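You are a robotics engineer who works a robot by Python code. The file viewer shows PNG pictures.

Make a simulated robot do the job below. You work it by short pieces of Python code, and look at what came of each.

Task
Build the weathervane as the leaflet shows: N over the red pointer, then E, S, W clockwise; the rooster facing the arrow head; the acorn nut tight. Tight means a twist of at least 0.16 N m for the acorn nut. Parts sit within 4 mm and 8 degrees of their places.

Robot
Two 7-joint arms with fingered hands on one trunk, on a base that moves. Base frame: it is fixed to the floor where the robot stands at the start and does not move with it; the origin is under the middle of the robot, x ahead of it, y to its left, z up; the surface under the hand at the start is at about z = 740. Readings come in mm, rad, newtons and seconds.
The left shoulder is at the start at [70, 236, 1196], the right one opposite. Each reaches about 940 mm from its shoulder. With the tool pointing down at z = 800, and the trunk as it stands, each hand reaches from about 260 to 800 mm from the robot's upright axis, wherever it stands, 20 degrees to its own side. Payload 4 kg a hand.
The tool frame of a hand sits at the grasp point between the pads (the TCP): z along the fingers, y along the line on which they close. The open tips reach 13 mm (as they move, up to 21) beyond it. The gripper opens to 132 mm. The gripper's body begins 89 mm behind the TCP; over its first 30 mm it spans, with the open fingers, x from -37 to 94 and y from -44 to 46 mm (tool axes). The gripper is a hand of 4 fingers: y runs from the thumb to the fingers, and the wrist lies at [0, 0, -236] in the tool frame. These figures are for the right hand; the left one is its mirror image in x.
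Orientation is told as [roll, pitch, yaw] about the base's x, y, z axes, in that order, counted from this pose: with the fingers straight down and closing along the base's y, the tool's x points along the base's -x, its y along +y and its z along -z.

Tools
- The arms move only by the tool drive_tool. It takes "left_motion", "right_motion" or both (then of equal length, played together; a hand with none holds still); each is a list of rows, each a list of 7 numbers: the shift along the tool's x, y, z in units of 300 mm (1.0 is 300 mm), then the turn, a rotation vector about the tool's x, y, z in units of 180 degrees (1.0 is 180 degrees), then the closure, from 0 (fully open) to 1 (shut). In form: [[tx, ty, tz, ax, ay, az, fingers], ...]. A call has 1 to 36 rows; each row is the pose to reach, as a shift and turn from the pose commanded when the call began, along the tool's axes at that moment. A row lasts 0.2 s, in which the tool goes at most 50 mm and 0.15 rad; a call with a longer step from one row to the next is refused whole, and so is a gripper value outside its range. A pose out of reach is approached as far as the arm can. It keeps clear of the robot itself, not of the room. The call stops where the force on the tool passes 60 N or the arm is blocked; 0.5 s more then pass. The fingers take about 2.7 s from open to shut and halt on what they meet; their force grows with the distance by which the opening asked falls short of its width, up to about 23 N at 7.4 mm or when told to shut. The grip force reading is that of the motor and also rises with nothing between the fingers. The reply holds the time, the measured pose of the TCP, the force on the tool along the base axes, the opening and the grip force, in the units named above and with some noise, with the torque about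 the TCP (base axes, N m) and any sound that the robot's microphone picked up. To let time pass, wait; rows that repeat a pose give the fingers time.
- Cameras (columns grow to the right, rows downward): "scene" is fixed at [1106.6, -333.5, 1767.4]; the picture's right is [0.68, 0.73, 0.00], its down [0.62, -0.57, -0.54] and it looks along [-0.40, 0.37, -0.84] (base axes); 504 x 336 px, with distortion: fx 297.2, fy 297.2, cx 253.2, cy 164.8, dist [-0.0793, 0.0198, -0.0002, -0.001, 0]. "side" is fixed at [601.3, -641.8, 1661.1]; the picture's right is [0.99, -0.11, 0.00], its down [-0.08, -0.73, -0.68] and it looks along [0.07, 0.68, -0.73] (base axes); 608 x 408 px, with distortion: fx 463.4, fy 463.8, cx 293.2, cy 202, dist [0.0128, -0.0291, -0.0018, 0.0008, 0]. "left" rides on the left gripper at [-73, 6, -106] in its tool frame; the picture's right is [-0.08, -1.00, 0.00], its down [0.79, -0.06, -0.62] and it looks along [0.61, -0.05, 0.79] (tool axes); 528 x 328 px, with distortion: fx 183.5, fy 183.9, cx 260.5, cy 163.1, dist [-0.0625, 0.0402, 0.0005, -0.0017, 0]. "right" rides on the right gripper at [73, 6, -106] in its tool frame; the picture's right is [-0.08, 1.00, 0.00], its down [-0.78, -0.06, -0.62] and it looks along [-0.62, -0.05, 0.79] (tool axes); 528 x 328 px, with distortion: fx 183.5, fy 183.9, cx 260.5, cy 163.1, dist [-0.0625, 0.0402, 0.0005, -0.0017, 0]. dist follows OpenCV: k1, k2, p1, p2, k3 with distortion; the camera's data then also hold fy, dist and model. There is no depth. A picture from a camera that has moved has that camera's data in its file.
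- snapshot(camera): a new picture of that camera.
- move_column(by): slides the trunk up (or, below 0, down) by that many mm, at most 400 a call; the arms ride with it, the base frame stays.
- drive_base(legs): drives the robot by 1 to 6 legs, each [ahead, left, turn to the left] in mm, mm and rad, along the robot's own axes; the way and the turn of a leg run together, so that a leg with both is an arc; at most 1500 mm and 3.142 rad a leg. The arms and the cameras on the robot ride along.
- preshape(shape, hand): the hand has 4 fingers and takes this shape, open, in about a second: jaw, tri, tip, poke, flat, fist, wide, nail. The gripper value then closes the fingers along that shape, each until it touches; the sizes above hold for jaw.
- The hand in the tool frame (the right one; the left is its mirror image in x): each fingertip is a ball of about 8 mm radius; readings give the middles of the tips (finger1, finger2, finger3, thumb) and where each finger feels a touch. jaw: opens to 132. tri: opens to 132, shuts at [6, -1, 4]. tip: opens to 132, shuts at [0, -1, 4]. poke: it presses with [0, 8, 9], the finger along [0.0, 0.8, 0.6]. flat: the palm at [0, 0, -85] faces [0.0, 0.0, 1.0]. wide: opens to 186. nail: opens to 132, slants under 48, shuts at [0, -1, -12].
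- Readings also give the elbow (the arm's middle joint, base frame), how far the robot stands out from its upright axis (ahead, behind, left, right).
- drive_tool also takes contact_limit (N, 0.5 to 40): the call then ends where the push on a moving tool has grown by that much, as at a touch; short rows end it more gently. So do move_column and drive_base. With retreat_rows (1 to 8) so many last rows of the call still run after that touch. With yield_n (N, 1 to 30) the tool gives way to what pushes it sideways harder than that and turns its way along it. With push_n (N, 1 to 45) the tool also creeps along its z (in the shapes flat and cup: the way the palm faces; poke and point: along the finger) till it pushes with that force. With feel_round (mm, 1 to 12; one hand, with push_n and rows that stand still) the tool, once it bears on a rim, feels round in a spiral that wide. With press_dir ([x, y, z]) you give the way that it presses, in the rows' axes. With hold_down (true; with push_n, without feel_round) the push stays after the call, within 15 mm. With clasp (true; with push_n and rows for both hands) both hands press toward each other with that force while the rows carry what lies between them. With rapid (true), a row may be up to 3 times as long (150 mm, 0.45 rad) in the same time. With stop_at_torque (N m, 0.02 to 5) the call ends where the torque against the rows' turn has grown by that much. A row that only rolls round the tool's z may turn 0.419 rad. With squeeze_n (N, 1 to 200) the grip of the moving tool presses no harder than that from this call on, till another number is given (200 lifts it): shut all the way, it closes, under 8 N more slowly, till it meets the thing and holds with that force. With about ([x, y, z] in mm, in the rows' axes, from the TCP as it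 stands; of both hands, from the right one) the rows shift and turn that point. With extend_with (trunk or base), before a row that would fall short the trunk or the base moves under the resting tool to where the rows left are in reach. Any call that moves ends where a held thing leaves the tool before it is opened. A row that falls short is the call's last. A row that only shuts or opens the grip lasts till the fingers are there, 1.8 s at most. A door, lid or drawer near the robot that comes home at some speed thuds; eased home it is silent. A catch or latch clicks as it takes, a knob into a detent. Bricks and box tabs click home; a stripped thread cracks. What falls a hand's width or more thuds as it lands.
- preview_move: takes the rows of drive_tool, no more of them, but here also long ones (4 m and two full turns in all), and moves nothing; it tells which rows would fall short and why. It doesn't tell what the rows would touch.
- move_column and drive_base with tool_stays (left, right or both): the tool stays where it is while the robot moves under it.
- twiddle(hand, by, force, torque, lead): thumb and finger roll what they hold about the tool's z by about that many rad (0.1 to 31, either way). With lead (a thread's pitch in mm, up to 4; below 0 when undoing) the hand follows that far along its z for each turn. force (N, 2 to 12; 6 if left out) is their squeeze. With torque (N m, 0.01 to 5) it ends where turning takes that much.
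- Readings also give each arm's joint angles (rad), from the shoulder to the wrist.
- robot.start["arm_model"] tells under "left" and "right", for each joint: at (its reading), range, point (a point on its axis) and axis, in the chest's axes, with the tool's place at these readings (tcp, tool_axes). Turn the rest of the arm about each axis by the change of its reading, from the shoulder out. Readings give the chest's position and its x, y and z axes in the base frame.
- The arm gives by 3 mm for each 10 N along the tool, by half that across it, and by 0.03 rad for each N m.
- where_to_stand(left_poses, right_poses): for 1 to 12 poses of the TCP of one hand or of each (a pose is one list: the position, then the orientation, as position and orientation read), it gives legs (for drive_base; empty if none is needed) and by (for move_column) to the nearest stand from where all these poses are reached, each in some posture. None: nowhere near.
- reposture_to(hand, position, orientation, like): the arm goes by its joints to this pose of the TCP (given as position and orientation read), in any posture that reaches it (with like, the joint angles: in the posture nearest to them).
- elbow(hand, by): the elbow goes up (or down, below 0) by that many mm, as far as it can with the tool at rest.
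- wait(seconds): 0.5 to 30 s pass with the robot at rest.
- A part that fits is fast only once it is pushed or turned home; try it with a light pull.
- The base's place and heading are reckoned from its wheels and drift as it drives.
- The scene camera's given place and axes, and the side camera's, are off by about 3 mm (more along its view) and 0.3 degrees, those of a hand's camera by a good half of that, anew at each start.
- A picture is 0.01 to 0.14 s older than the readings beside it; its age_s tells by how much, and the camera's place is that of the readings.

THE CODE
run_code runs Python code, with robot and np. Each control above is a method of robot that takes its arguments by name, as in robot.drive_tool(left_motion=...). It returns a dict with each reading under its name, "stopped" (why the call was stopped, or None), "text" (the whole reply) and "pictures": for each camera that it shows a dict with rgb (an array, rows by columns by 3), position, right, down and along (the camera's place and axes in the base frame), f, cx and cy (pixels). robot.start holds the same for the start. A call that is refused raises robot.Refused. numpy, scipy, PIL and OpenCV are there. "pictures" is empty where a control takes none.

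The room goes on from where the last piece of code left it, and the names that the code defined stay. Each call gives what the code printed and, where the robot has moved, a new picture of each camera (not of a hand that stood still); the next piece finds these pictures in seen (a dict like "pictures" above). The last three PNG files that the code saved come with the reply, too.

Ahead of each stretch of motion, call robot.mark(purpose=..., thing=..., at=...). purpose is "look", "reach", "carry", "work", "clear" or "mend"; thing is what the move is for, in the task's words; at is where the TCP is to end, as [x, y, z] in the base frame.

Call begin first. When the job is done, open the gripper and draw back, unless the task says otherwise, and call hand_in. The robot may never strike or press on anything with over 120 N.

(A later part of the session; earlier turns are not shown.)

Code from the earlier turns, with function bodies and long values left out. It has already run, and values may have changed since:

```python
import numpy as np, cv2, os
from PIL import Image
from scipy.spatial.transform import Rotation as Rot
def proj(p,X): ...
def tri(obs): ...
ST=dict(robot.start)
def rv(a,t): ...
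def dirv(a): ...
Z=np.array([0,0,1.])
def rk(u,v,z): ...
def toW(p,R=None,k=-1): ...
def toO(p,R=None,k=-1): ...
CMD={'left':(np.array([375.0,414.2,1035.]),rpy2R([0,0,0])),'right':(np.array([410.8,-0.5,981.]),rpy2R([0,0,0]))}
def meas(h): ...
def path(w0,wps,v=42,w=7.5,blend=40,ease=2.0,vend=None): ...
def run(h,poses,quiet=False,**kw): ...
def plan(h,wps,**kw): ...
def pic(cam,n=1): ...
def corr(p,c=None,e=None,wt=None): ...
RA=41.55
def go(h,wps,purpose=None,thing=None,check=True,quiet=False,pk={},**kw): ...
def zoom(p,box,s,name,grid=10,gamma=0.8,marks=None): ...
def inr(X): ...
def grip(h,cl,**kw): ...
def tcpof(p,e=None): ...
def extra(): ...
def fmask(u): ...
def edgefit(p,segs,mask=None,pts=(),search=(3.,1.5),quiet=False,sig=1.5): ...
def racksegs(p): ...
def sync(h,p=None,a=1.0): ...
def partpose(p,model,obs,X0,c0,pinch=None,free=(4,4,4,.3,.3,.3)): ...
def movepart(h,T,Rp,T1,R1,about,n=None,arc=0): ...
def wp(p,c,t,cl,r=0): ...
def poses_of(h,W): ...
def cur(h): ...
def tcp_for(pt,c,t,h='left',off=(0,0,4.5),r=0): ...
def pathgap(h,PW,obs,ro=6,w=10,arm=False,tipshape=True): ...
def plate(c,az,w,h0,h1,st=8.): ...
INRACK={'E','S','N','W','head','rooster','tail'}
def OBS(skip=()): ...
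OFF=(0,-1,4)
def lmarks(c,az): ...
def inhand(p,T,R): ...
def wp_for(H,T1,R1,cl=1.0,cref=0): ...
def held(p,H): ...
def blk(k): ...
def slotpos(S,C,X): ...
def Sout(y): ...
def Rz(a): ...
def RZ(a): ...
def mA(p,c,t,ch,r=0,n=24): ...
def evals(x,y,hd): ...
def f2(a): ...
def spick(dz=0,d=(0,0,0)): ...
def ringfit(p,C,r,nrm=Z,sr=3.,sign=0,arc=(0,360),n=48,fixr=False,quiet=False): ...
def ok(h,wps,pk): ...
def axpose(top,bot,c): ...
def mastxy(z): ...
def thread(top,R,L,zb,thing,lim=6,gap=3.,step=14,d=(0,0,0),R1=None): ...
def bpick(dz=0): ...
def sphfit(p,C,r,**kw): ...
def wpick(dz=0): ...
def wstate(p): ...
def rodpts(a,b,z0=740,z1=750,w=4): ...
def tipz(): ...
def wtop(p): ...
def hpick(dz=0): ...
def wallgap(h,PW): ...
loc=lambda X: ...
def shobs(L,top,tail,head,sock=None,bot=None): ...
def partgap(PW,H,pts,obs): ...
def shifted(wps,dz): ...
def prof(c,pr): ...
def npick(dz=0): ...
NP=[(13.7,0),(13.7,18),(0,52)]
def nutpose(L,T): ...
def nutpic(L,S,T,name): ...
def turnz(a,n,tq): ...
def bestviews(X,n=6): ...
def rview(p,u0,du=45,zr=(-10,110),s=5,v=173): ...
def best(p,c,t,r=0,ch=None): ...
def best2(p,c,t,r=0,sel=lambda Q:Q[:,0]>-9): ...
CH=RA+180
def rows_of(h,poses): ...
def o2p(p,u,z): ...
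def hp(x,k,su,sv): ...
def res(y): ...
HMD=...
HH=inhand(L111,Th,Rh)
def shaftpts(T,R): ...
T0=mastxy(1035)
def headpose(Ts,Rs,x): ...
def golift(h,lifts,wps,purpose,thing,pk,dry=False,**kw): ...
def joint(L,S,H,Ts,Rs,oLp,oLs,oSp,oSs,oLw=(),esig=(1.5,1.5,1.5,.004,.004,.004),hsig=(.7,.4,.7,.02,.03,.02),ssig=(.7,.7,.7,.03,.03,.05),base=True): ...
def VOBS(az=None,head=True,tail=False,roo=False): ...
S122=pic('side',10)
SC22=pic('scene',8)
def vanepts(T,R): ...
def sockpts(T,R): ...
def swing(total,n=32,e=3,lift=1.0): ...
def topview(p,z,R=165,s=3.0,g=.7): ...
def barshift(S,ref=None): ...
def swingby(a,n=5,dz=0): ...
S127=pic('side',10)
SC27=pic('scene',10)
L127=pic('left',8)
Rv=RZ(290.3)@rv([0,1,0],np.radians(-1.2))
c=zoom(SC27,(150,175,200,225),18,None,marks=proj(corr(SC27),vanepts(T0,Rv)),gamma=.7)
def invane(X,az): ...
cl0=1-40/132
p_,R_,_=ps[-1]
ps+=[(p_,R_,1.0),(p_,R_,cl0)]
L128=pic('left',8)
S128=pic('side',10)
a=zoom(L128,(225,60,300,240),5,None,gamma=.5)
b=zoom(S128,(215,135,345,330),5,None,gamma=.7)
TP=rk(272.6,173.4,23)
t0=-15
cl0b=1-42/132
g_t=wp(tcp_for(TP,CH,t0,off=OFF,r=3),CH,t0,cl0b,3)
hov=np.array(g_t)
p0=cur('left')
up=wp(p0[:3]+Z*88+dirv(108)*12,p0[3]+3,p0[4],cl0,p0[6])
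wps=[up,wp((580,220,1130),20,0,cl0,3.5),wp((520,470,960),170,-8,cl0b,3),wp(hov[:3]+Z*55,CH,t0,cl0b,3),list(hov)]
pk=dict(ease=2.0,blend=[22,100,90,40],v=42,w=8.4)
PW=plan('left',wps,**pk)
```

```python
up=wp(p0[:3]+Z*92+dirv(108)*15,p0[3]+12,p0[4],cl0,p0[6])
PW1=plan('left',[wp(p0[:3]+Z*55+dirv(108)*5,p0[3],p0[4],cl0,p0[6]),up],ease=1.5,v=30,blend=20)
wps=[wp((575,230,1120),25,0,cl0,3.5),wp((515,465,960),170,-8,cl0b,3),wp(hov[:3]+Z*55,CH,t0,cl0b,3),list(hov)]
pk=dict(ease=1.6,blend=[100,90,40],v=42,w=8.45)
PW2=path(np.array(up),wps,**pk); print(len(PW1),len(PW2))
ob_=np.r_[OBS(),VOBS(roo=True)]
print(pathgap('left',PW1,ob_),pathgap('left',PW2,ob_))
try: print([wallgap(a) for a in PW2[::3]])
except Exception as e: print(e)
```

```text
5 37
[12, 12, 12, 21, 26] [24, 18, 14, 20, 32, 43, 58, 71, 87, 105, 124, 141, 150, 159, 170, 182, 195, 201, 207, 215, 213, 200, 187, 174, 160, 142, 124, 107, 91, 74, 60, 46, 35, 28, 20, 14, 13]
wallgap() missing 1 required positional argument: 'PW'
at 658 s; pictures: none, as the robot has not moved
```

```python
up=wp(p0[:3]+Z*100+dirv(108)*22,p0[3]+22,p0[4],cl0,p0[6])
w1s=[wp(p0[:3]+Z*62+dirv(108)*5,p0[3],p0[4],cl0,p0[6]),up]; pk1=dict(ease=1.5,v=30,blend=20)
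PW1=plan('left',w1s,**pk1)
wps=[wp((575,230,1120),30,0,cl0,3.5),wp((515,465,960),172,-8,cl0b,3),wp(hov[:3]+Z*55,CH,t0,cl0b,3),list(hov)]
PW2=path(np.array(up),wps,**pk); print(len(PW1),len(PW2),pathgap('left',PW1,ob_),min(pathgap('left',PW2,ob_)),min(wallgap('left',PW2)))
assert len(PW2)<=36 and min(wallgap('left',PW2))>30 and min(pathgap('left',PW1,ob_))>=9
go('left',w1s,'clear','rooster',pk=pk1)
go('left',wps,'reach','arrow tail',pk=pk)
print(ST['left_joint angles'],ST['chest position'])
L129=pic('left',6); S129=pic('side',10); SC29=pic('scene',10)
edgefit(L129,racksegs(L129),fmask)
print('tcp cam',inr(tcpof(L129)[0]),'meas',inr(toW(*meas('left'))[0]),'cmd',inr(hov[:3]))
TM=[(a,b,c) for a in(-10,10) for b in(-7.7,7.7) for c in(3,33)]+[(a,b,c) for a in(-22,22) for b in(-3.1,3.1) for c in (45,99)]
zoom(L129,(225,60,305,230),7,'l129z.png',gamma=.65,marks=proj(corr(L129),[rk(272.6+a,173.4+b,c) for a,b,c in TM]))
zoom(S129,(195,125,350,330),5,'s129z.png',gamma=.7)
```

```text
7 35 [12, 12, 12, 16, 22, 29, 32] 13 298
left t=659.4 p [ 587.6   24.3 1166.2] c,t -50.6 -0.6 F [-0.7, -0.4, -0.6] T [-0.01, 0.0, -0.01] w 40.4 g 0.0 stop: None
left t=667.5 p [484.3 543.5 847.4] c,t -138.6 -15.1 F [0.3, 0.6, 0.6] T [-0.02, 0.0, 0.0] w 42.0 g 0.0 stop: None
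[2.07, 2.307, -2.56, 1.77, -0.74, -0.515, 0.44] [96.3, 24.9, 1416.3]
  fit n 32 rms 0.09 e [-0.5 -1.   0.6] [ 0.2  0.5 -0.2]
tcp cam [275.  172.3  74.7] meas [274.4 171.7  75.9] cmd [271.6 172.6  76.9]
at 668 s; pictures: scene, left, side, l129z.png, s129z.png
```

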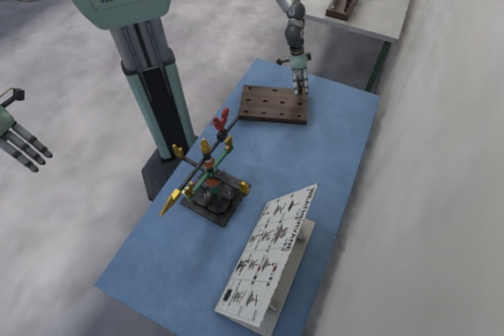

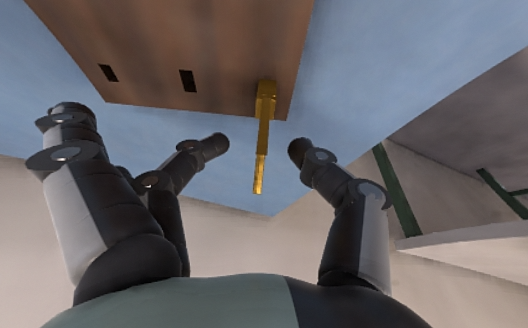

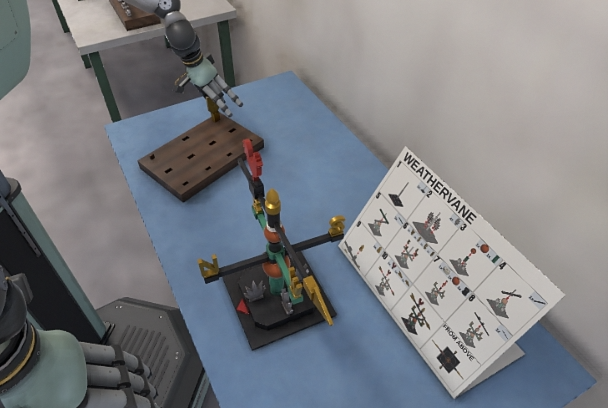

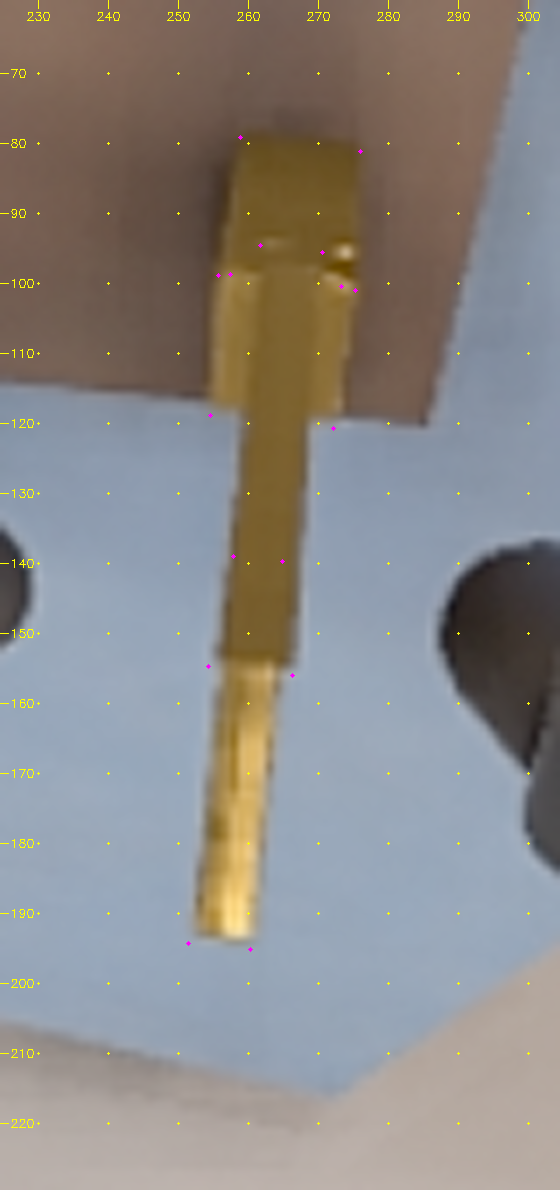

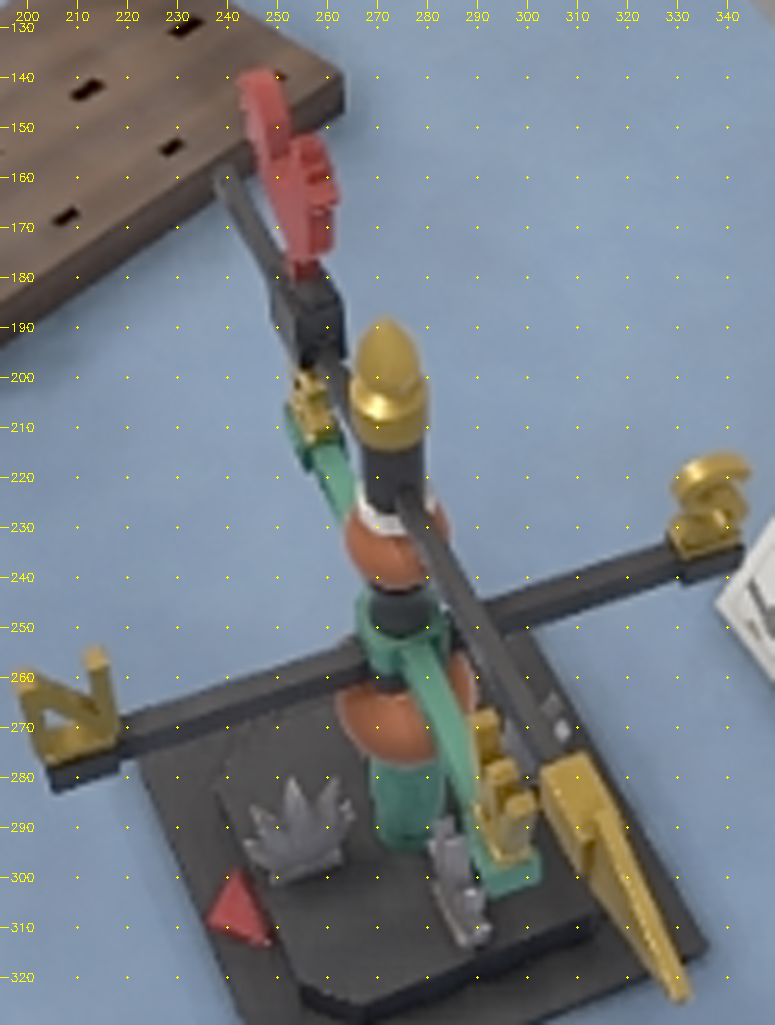

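```python
Rv=RZ(288.)@rv([0,1,0],np.radians(-1.0))
a=zoom(S129,(228,150,268,200),16,None,marks=proj(corr(S129),vanepts(T0,Rv)),gamma=.7); c=zoom(SC29,(208,103,248,143),20,None,marks=proj(corr(SC29),vanepts(T0,Rv)),gamma=.7)
Image.fromarray(np.hstack([a[:800],c[:800]])).save('v129.png')
TP=rk(272.0,173.7,23); cl1=1-30/132
g_t=wp(tcp_for(TP,CH,t0,off=OFF,r=3),CH,t0,cl1,3)
P2T=np.array([[0,0,-1],[0,-1,0],[-1,0,0.]])   # tail axes in shaft axes
def tailpose(Ts,Rs,x): return Ts+Rs@np.array([-x,0,-28.3]),Rs@P2T
HT0=(np.array(OFF)+HH[1]@np.array([0,0,-20.]),HH[1])
T1,R1=tailpose(T0,Rv,190.2+20); w1=wp_for(HT0,T1,R1,1.0,288); print(np.round(w1,1),np.linalg.det(P2T))
wq=[g_t,wp(np.array(g_t[:3])+Z*62,CH,t0,1,3),wp((500,400,940),248,18,1,3),wp(np.array(w1[:3])+dirv(108)*55+Z*2,w1[3]-3,w1[4]-8,1,w1[6]),w1]
print(ok('left',wq,dict(ease=2,blend=[1,25,80,40],v=30,w=6))); print(ST['left_elbow'])
```

```text
[5.5030e+02 1.3820e+02 1.0036e+03 2.9140e+02 7.6200e+01 1.0000e+00
 2.0000e-01] 1.0
(25, 'every row is in reach')
[159.6, 536.1, 1284.8]
at 668 s; pictures: scene, side, v129.png
```

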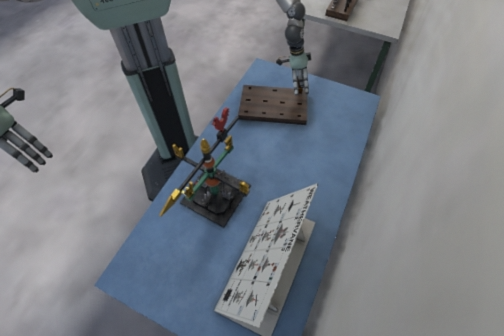

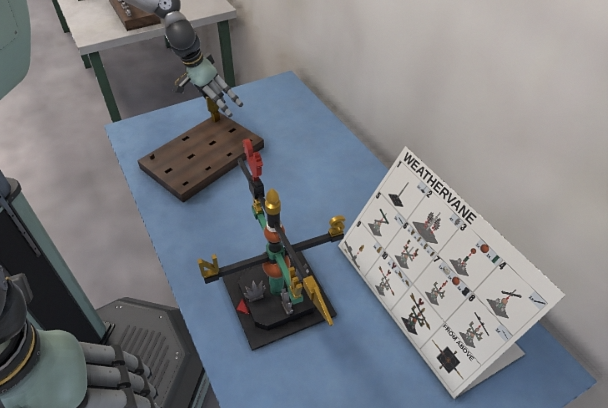

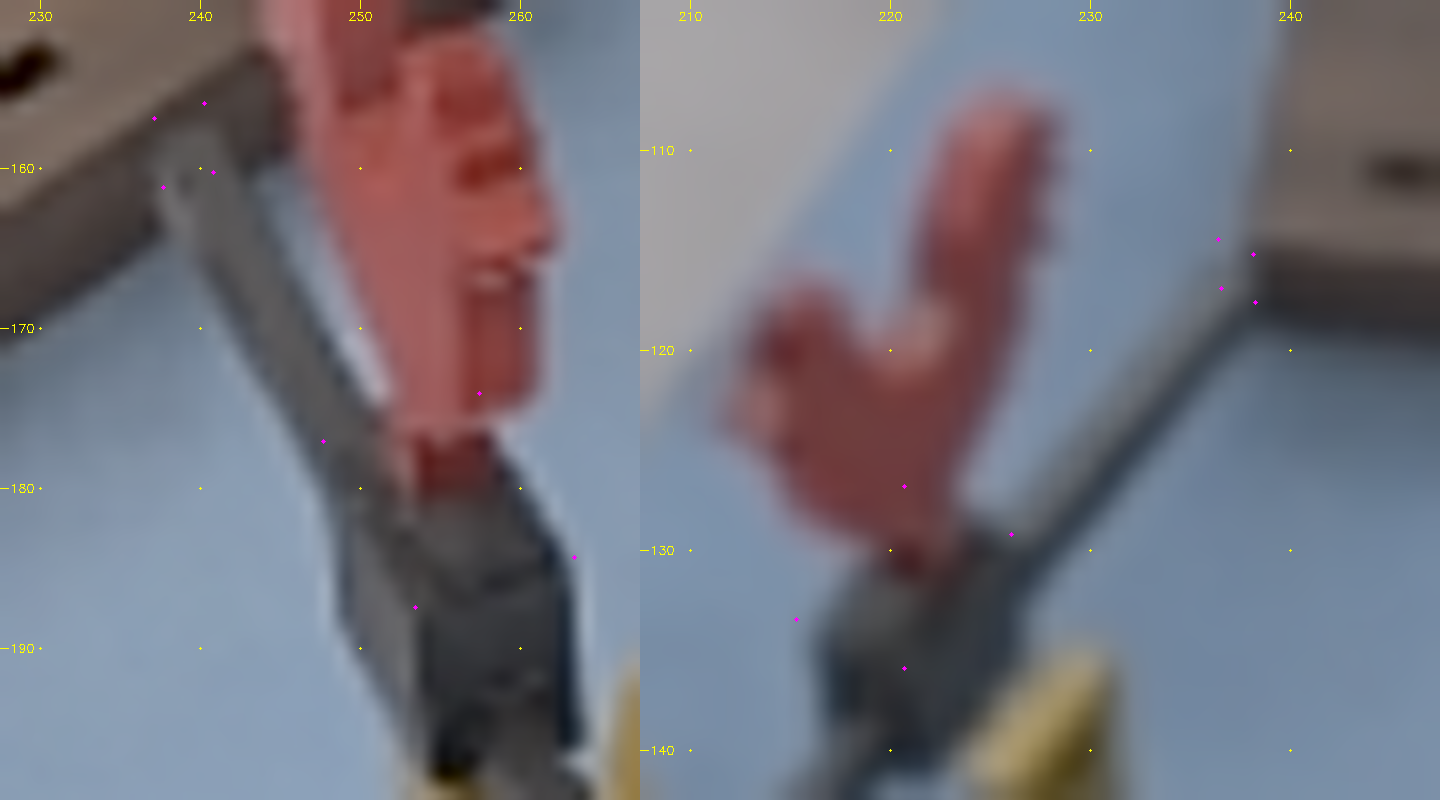

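```python
sync('left',L129,a=.9)
go('left',[g_t],'reach','arrow tail',pk=dict(v=14,ease=2))
L130=pic('left',6)
edgefit(L130,racksegs(L130),fmask)
pt,Rt=tcpof(L130); print('pinch cam',inr(pt+Rt@OFF),'meas',inr(toW(*meas('left'))[0]+Rt@OFF))
zoom(L130,(220,100,300,285),6,'l130z.png',gamma=.6,marks=proj(corr(L130),[rk(272.0+a,173.7+b,c) for a,b,c in TM]))
```

```text
sync [ 2.7  1.8 -1.8] [-0.6 -4.6 -1.5]
left t=669.2 p [479.8 541.4 797.1] c,t -138.6 -15.1 F [0.5, -0.1, -0.6] T [-0.03, -0.02, 0.0] w 28.7 g 0.0 stop: None
  fit n 27 rms 0.22 e [-0.7 -0.1  1.1] [-0.4  0.8 -0.8]
pinch cam [271.  174.   21.3] meas [270.6 173.9  21.7]
at 669 s; pictures: scene, left, side, l130z.png
```

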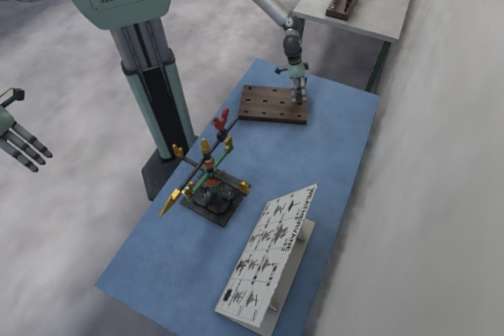

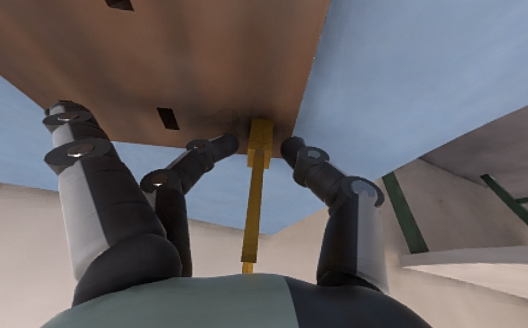

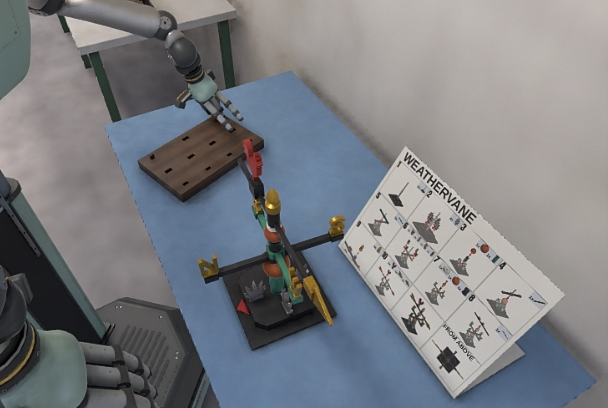

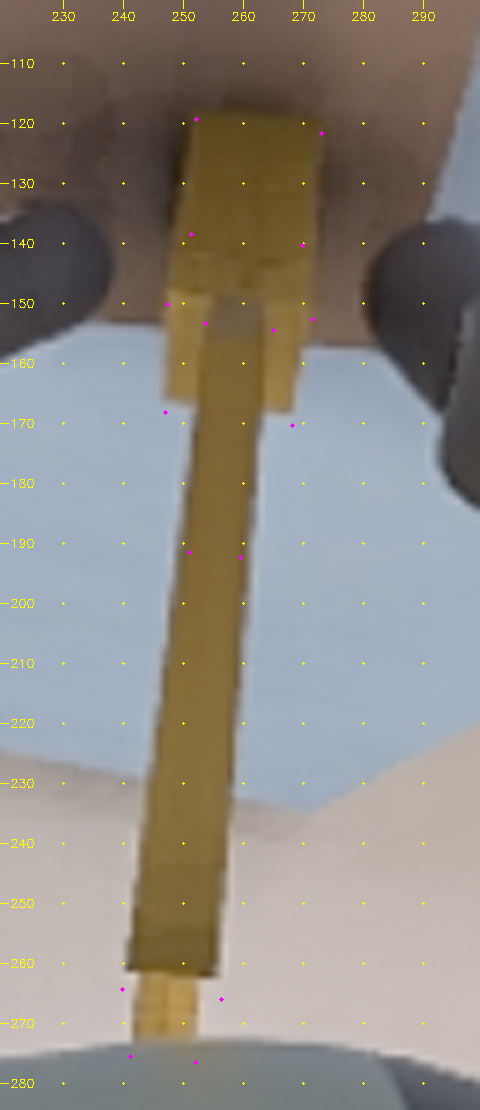

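```python
grip('left',1.0,squeeze_n=18)
L131=pic('left',8); L131['e']=L130['e'].copy()
a=zoom(L131,(235,110,285,180),14,None,gamma=.55); b=zoom(L131,(228,215,278,285),14,None,gamma=.6)
Image.fromarray(np.hstack([a,b])).save('l131z.png')
```

```text
left t=670.7 p [479.8 541.6 796.9] c,t -138.6 -15.1 F [-0.9, 1.1, 0.1] T [0.0, 0.02, 0.03] w 11.8 g 18.1 stop: None
{'left_fingertips': [[-23.6, 95.0, -4.8], [-0.6, 13.1, 5.1], [22.6, 94.6, -5.5], [0.7, -14.1, 3.4]], 'left_touch': [None, [-0.1, 9.1, 4.6], None, [0.0, -6.9, 4.2]]} {}
at 671 s; pictures: scene, left, side, l131z.png
```

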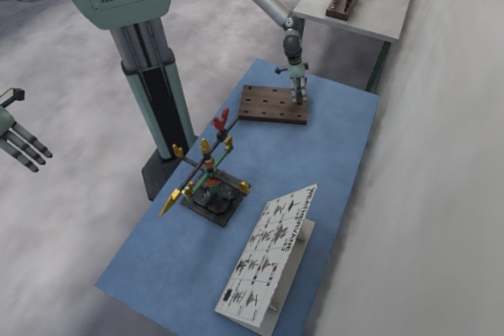

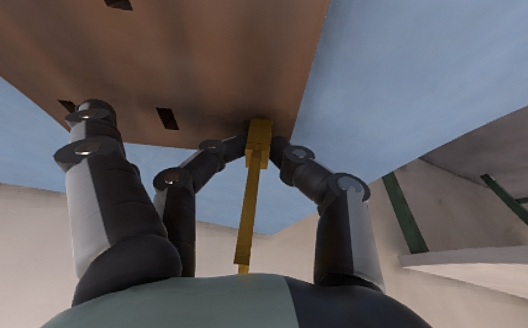

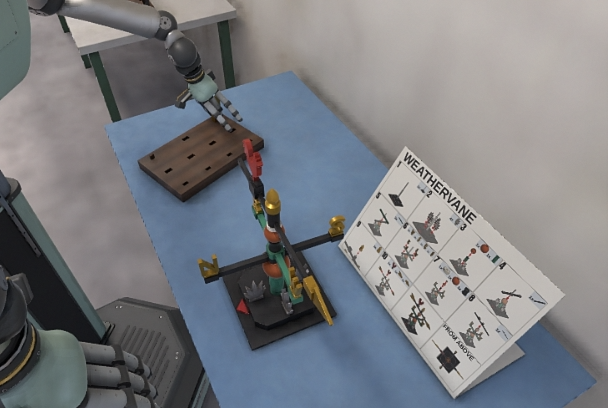

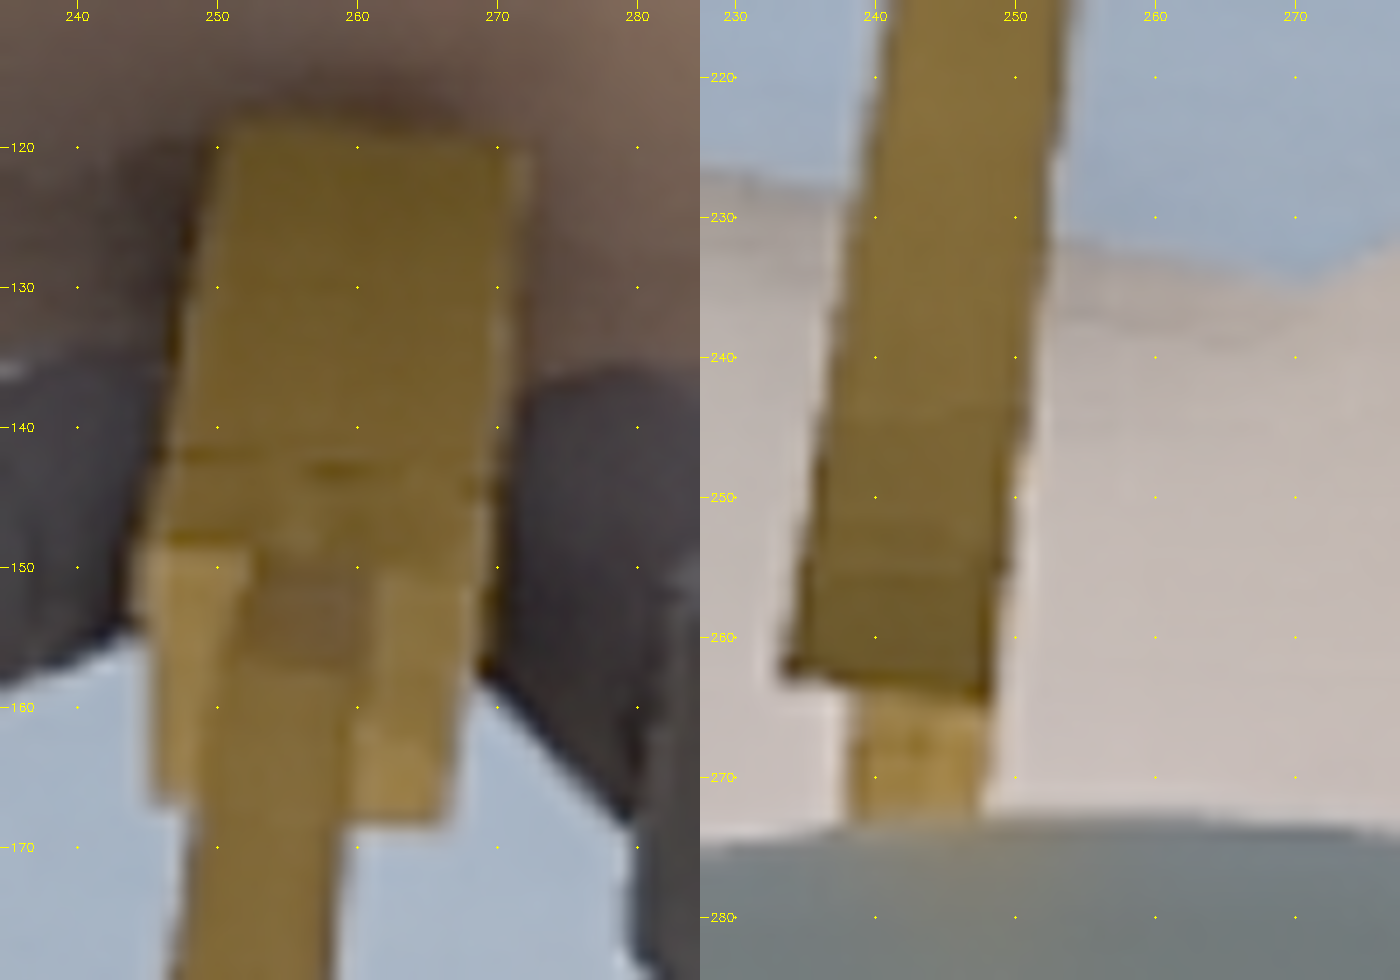

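```python
X1,_=tri([(corr(L129),(255.3,153.6)),(corr(L130),(240.3,261))]); X2,_=tri([(corr(L129),(266.8,155)),(corr(L130),(255.7,262.5))]); print(inr(X1),inr(X2))
TMD={k:v for k,v in HMD.items() if k[0] in 'bt'}
ob0={'b--':(251.8,117.5),'b-+':(273,119.8),'t--':(247,147.6),'t-+':(271.3,150.4),'t+-':(246.6,166),'t++':(268.2,168.3)}
T_,R_=partpose(L130,TMD,ob0,rk(272,173.7,3),RA,free=(1.5,1.5,1.,.003,.003,.02)); print(inr(T_))
m=R_.T@((X1+X2)/2-T_); print(m.round(1))
TMD['p--']=(m[0],-2.9,m[2]); TMD['p-+']=(m[0],2.9,m[2])
ob1={'b--':(250.5,117.3),'b-+':(271.8,119.7),'t--':(244.7,148),'t-+':(269.5,151),'t+-':(245.2,166.7),'t++':(266.5,169),'p--':(233.2,263),'p-+':(248.4,265)}
Tt,Rtl=partpose(L131,TMD,ob1,T_,RA,free=(.7,1.,.7,.04,.015,.03))
HT=inhand(L131,Tt,Rtl)
Rv=RZ(288.)@rv([0,1,0],np.radians(-1.5))
T1,R1=tailpose(T0,Rv,190.2+20); w1=wp_for(HT,T1,R1,1.0,288); print(np.round(w1,1))
p0=cur('left'); p0[3]+=360*round((221-p0[3])/360)
wps=[wp(p0[:3]+Z*62,p0[3],p0[4],1,p0[6]),wp((500,400,940),248,18,1,3),wp(np.array(w1[:3])+dirv(108)*55+Z*2,w1[3]-3,w1[4]-8,1,w1[6]),w1]
INRACK.discard('tail'); pk=dict(ease=2.5,blend=[25,80,40],v=30,w=6)
PW,t=golift('left',[2,6,12,19,27],wps,'carry','arrow tail',pk,dry=True); print(len(PW),t)
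ob_=np.r_[VOBS(roo=True),OBS()]; print(pathgap('left',PW,ob_)); print(partgap(PW,HT,[(0,0,0),(22,0,96),(-22,0,96)],ob_))
w2=wp_for(HT,*tailpose(T0,Rv,190.2-25),1.0,288); print('at home',pathgap('left',[w2],np.r_[OBS(),np.array(plate(T0+dirv(108)*88,108,44,4,86))]))
```

```text
[251.3 170.7  97.6] [251.4 176.6  97.6]
  resid [[0.2, -0.1], [-0.2, -0.2], [0.1, 0.2], [-0.0, -0.1], [0.1, 0.2], [-0.2, 0.1]] sd [0.4 0.3 0.5] [0.2 0.2 0.5]
  rot deg (part axes) [ 0. -0. -0.] pinch in part [ 0.1 -0.3 19.3]
[270.9 173.3   2.1]
[-19.5   0.3  95.6]
  resid [[0.2, 0.1], [-0.1, 0.0], [0.2, 0.2], [-0.2, -0.2], [-0.1, -0.1], [-0.0, -0.1], [0.0, 0.1], [0.0, -0.2]] sd [0.2 0.2 0.3] [0.3 0.3 0.4]
  rot deg (part axes) [0.9 0.1 0.6] pinch in part [ 0.7  0.7 18.2]
[5.494e+02 1.356e+02 1.001e+03 2.921e+02 7.620e+01 1.000e+00 6.000e-01]
28 every row is in reach
[389, 387, 384, 381, 378, 375, 367, 347, 327, 308, 289, 272, 256, 241, 228, 215, 200, 186, 172, 159, 142, 123, 105, 88, 68, 43, 28, 23]
[450, 449, 447, 445, 443, 442, 438, 420, 401, 384, 367, 351, 333, 309, 286, 263, 240, 218, 196, 174, 152, 130, 108, 87, 62, 34, 16, 10]
at home [34]
at 671 s; pictures: scene, side
```

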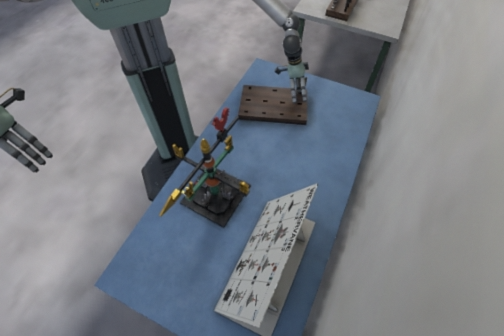

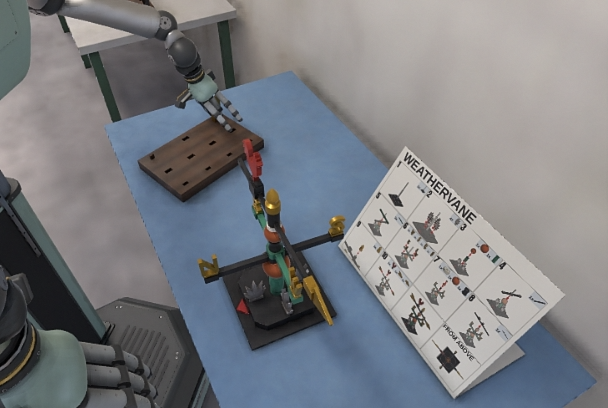

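```python
golift('left',[2,6,12,19,27],wps,'carry','arrow tail',pk)
extra(); print(ST['left_joint angles'],ST['chest position'])
L132=pic('left',8); S132=pic('side',10)
print(tcpof(L132)[0].round(1),toW(*meas('left'))[0].round(1),toW(*CMD['left'])[0].round(1))
Tt,Rtl=held(L132,HT)
TA=np.array([(a,b,c) for a in(-10,10) for b in(-7.7,7.7) for c in(0,29.9)]+[TMD['p--'],TMD['p-+']])
mk=np.r_[TA@Rtl.T+Tt,shaftpts(T0,Rv)]
a=zoom(L132,(238,92,288,172),12,None,gamma=.8,marks=proj(corr(L132),mk)); b=zoom(S132,(215,118,255,171),18,None,gamma=.7,marks=proj(corr(S132),mk))
c=zoom(L132,(248,10,298,90),12,None,gamma=.6,marks=proj(corr(L132),mk))
Image.fromarray(np.hstack([a[:950],c[:950],b[:950]])).save('m132.png')
zoom(L132,(222,245,262,278),14,'m132b.png',marks=proj(corr(L132),mk))
```

```text
left t=676.7 p [ 544.4  135.2 1001.2] c,t -67.9 76.3 F [-0.8, 0.0, -0.8] T [0.0, 0.04, 0.0] w 11.0 g 17.7 stop: None
    []
[1.0, 1.367, -2.374, 1.948, 0.829, 0.375, 2.477] [97.4, 24.2, 1417.2]
[ 545.   136.1 1001.9] [ 544.4  135.2 1001.2] [ 549.4  135.6 1001. ]
at 677 s; pictures: scene, left, side, m132.png, m132b.png
```

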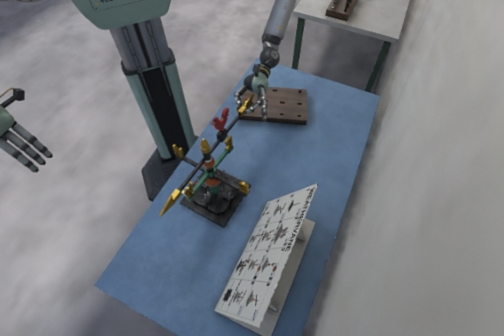

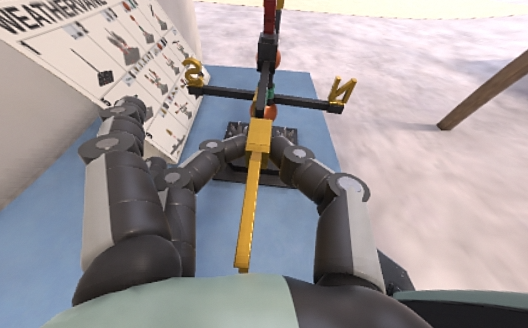

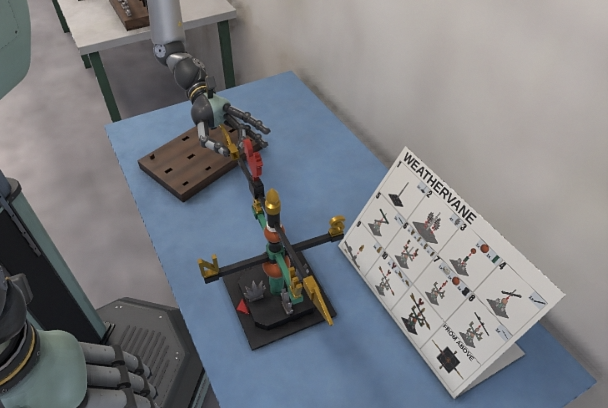

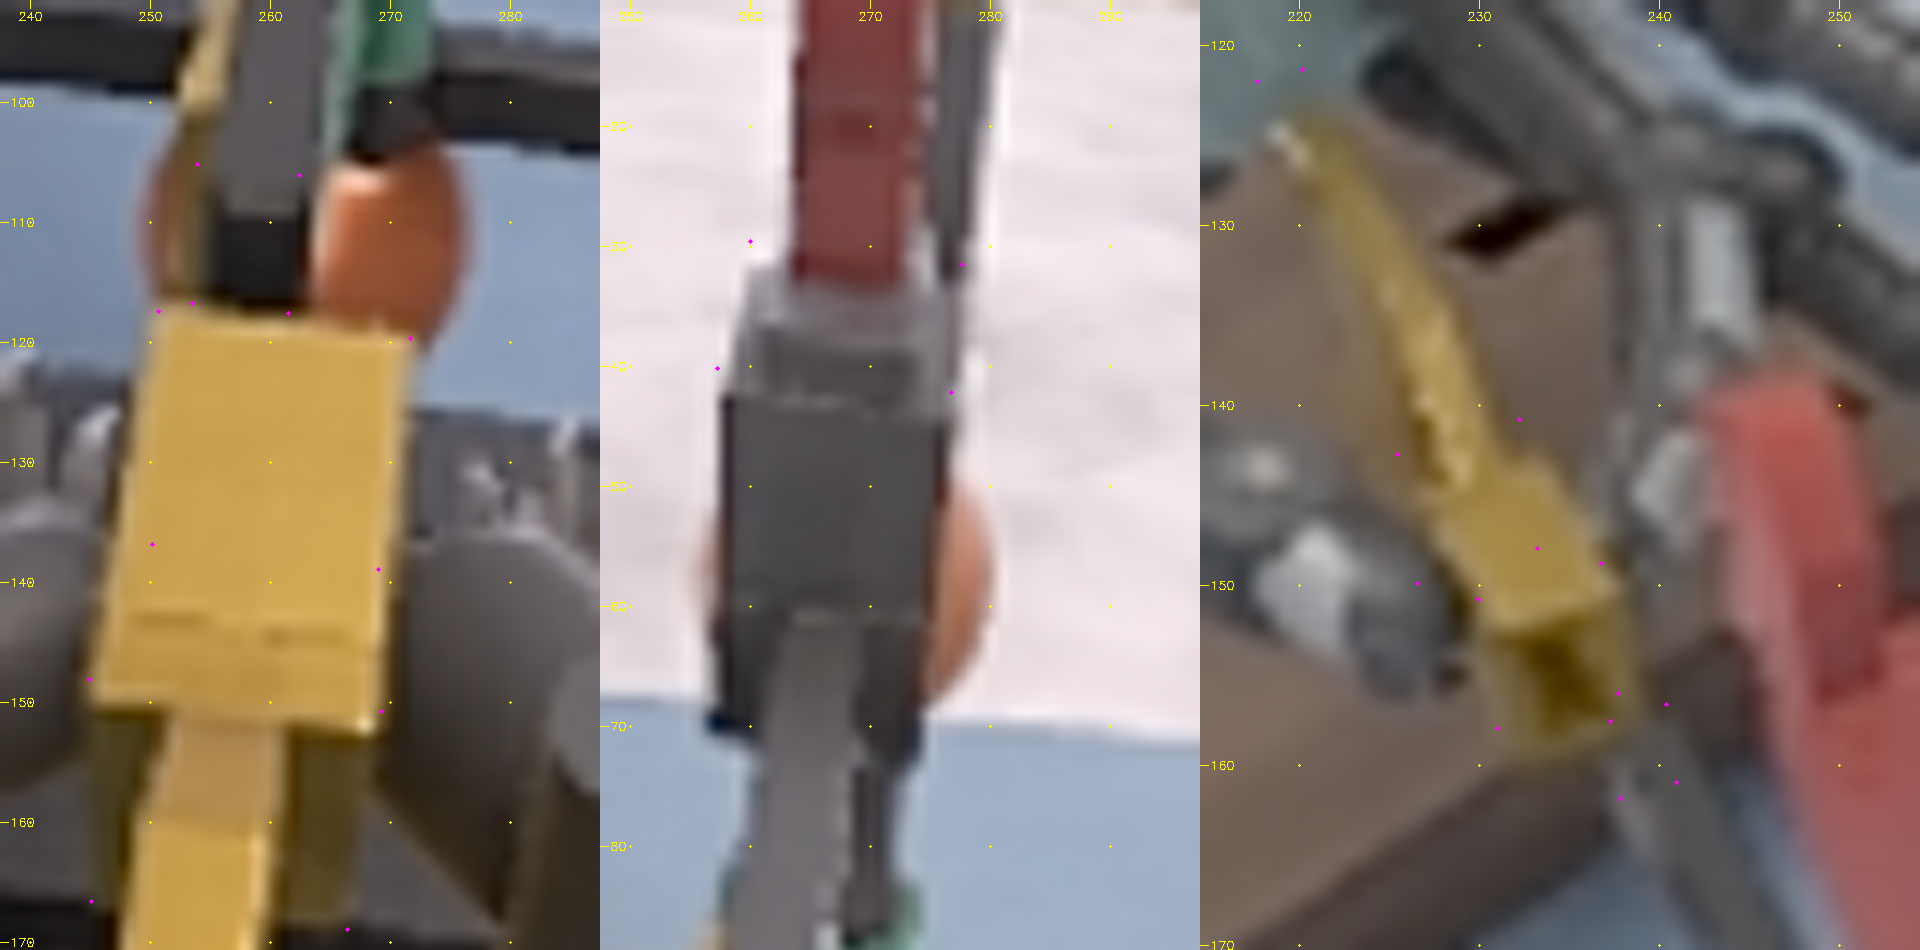

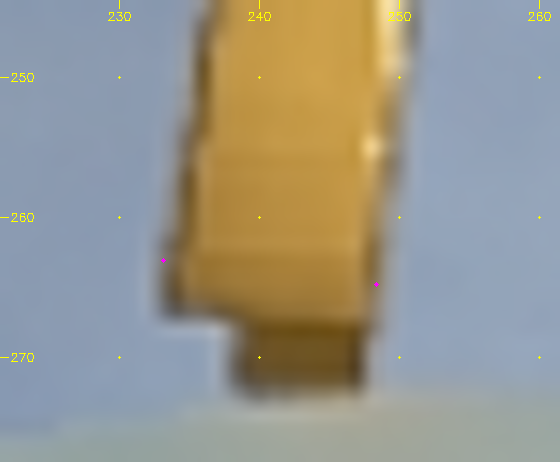

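```python
oLp=[(TMD[k],uv,.4) for k,uv in {'b--':(250.5,116.7),'b-+':(272.1,119.0),'t--':(244.7,150),'t-+':(268.9,152.6),'p--':(232.9,266.8),'p-+':(248,268)}.items()]
oLs=[((-187.8,0,-22.3),(259.3,109.0),(.3,.8)),((-104.2,0,-4),(267.1,43.3),(.4,.6)),((-72.4,0,-4),(268.8,32.6),(.6,.8)),((-104.2,0,-22.3),(266.1,61),(.5,.8))]
oSp=[(S132,(0,0,0),(234.7,155.3),.35),(S132,(-19.5,0,95.6),(220.3,123.8),.8),(S132,(-10,0,29.9),(229.7,143.8),.8)]
oSs=[(S129,(-188.8,0,-22.6),(239.0,157.7),.4),(S129,(-72.4,0,-4),(258.1,186.3),.8),(S129,(144.3,0,-18.3),(307.3,276.6),.8),(SC29,(-188.8,0,-26),(237,116.3),.9)]
HT2,Tt,Rtl,Ts5,Rs5=joint(L132,None,HT,T0,Rv,oLp,oLs,oSp,oSs,esig=(2,2,2,.004,.004,.004),hsig=(.7,.4,.7,.02,.06,.02))
print(np.degrees(Rot.from_matrix((Rs5@P2T).T@Rtl).as_rotvec()).round(1), np.degrees(Rot.from_matrix(RZ(288).T@Rs5).as_rotvec()).round(2))
Xe,rs=tri([(corr(L132),(259.3,109.0)),(corr(S129),(239.0,157.9))]); print('rod top end',(Rs5.T@(Xe-Ts5)).round(1),rs)
Xm,rs=tri([(corr(L132),(261.3,117.85)),(corr(S132),(234.1,151.4))]); print('mouth top edge',(Rs5.T@(Xm-Ts5)).round(1),rs)
mk=np.r_[TA@Rtl.T+Tt,shaftpts(Ts5,Rs5)]
a=zoom(L132,(238,92,288,172),12,None,gamma=.8,marks=proj(corr(L132),mk)); b=zoom(S132,(215,118,255,171),18,None,gamma=.7,marks=proj(corr(S132),mk))
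Image.fromarray(np.hstack([a[:950],b[:950]])).save('m132c.png')
```

```text
Lp [[0.2, 0.3], [-0.3, 0.3], [0.1, -0.4], [0.1, -0.4], [0.3, -0.1], [-0.4, 0.3]]
  Ls [[-0.1, -0.7], [0.1, -0.2], [0.1, -0.7], [-0.2, 0.4]]
  Lw []
  Sp [[0.1, -0.6], [-0.2, 0.7], [0.1, -0.3]]
  Ss [[-0.3, 0.4], [0.2, 0.2], [-0.4, -1.0], [-0.1, 0.1]]
  e [-0.2 -4.   3. ] [-5.3  1.6  1.5] inhand d [ 0.4 -0.   0.6] [ 0.1 -3.4 -0.3] shaft d [-0.2  0.3 -0.8] [-0.5 -0.2  0.2]
  part origin in shaft [-206.78   -2.81  -25.9 ] sd [1.03 0.34 0.86] tcp [ 546.7  131.9 1001.6]
[ 0.5  3.  -0.5] [-0.51 -1.68  0.19]
rod top end [-188.7    0.3  -22.1] [array([-0.48, -0.16]), array([-0.18,  0.07])]
mouth top edge [-206.5   -3.1  -16.4] [array([0.34, 0.11]), array([ 0.11, -0.04])]
at 677 s; pictures: m132c.png
```

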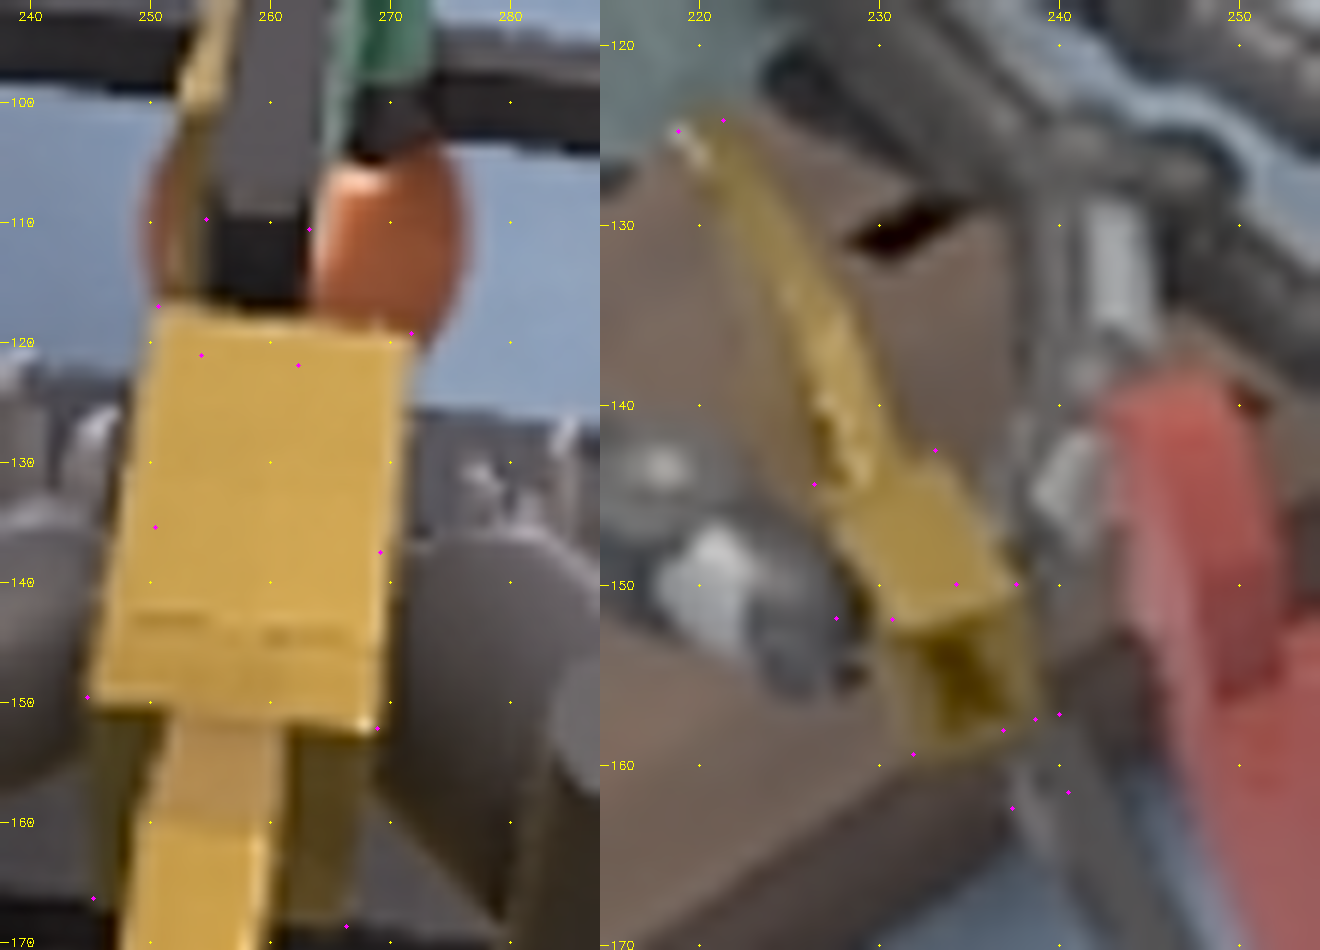

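```python
sync('left',L132)
Tfix=Ts5+Rs5@np.array([-206.5,-3.15,-26.5])
Rs5b=Rs5@rv([1,0,0],np.radians(.3))
T1,R1=tailpose(Ts5,Rs5b,188.7+8); T1=T1+Z*.3
ps=movepart('left',Tfix,Rtl,T1,R1,(0,0,0),n=4); ps+=[ps[-1]]
robot.mark(purpose='carry',thing='arrow tail',at=[float(a) for a in toO(ps[-1][0])])
run('left',ps); extra()
L133=pic('left',8); S133=pic('side',10)
pt,Rt=tcpof(L133,L132['e']); Tt3,Rt3=pt+Rt@HT2[0],Rt@HT2[1]; print(Rs5.T@(Tt3-Ts5))
mk=np.r_[TA@Rt3.T+Tt3,shaftpts(Ts5,Rs5)]; q=corr(L133,e=L132['e'])
a=zoom(L133,(238,92,288,172),12,None,gamma=.8,marks=proj(q,mk)); b=zoom(S133,(215,118,255,171),18,None,gamma=.7,marks=proj(corr(S133),mk))
c=zoom(L133,(248,10,298,90),12,None,gamma=.6,marks=proj(q,mk))
Image.fromarray(np.hstack([a[:950],c[:950],b[:950]])).save('m133.png')
zoom(L133,(222,245,262,278),14,'m133b.png',marks=proj(q,mk))
```

```text
sync [-3.5 -2.7  0.5] [ 1.9 -0.6 -1.4]
left t=677.8 p [ 552.   127.1 1000.1] c,t -67.3 73.4 F [0.6, 1.3, 0.1] T [-0.01, 0.0, 0.0] w 11.0 g 18.3 stop: None
    []
[-196.0578721     1.39868542  -28.7944748 ]
at 678 s; pictures: scene, left, side, m133.png, m133b.png
```

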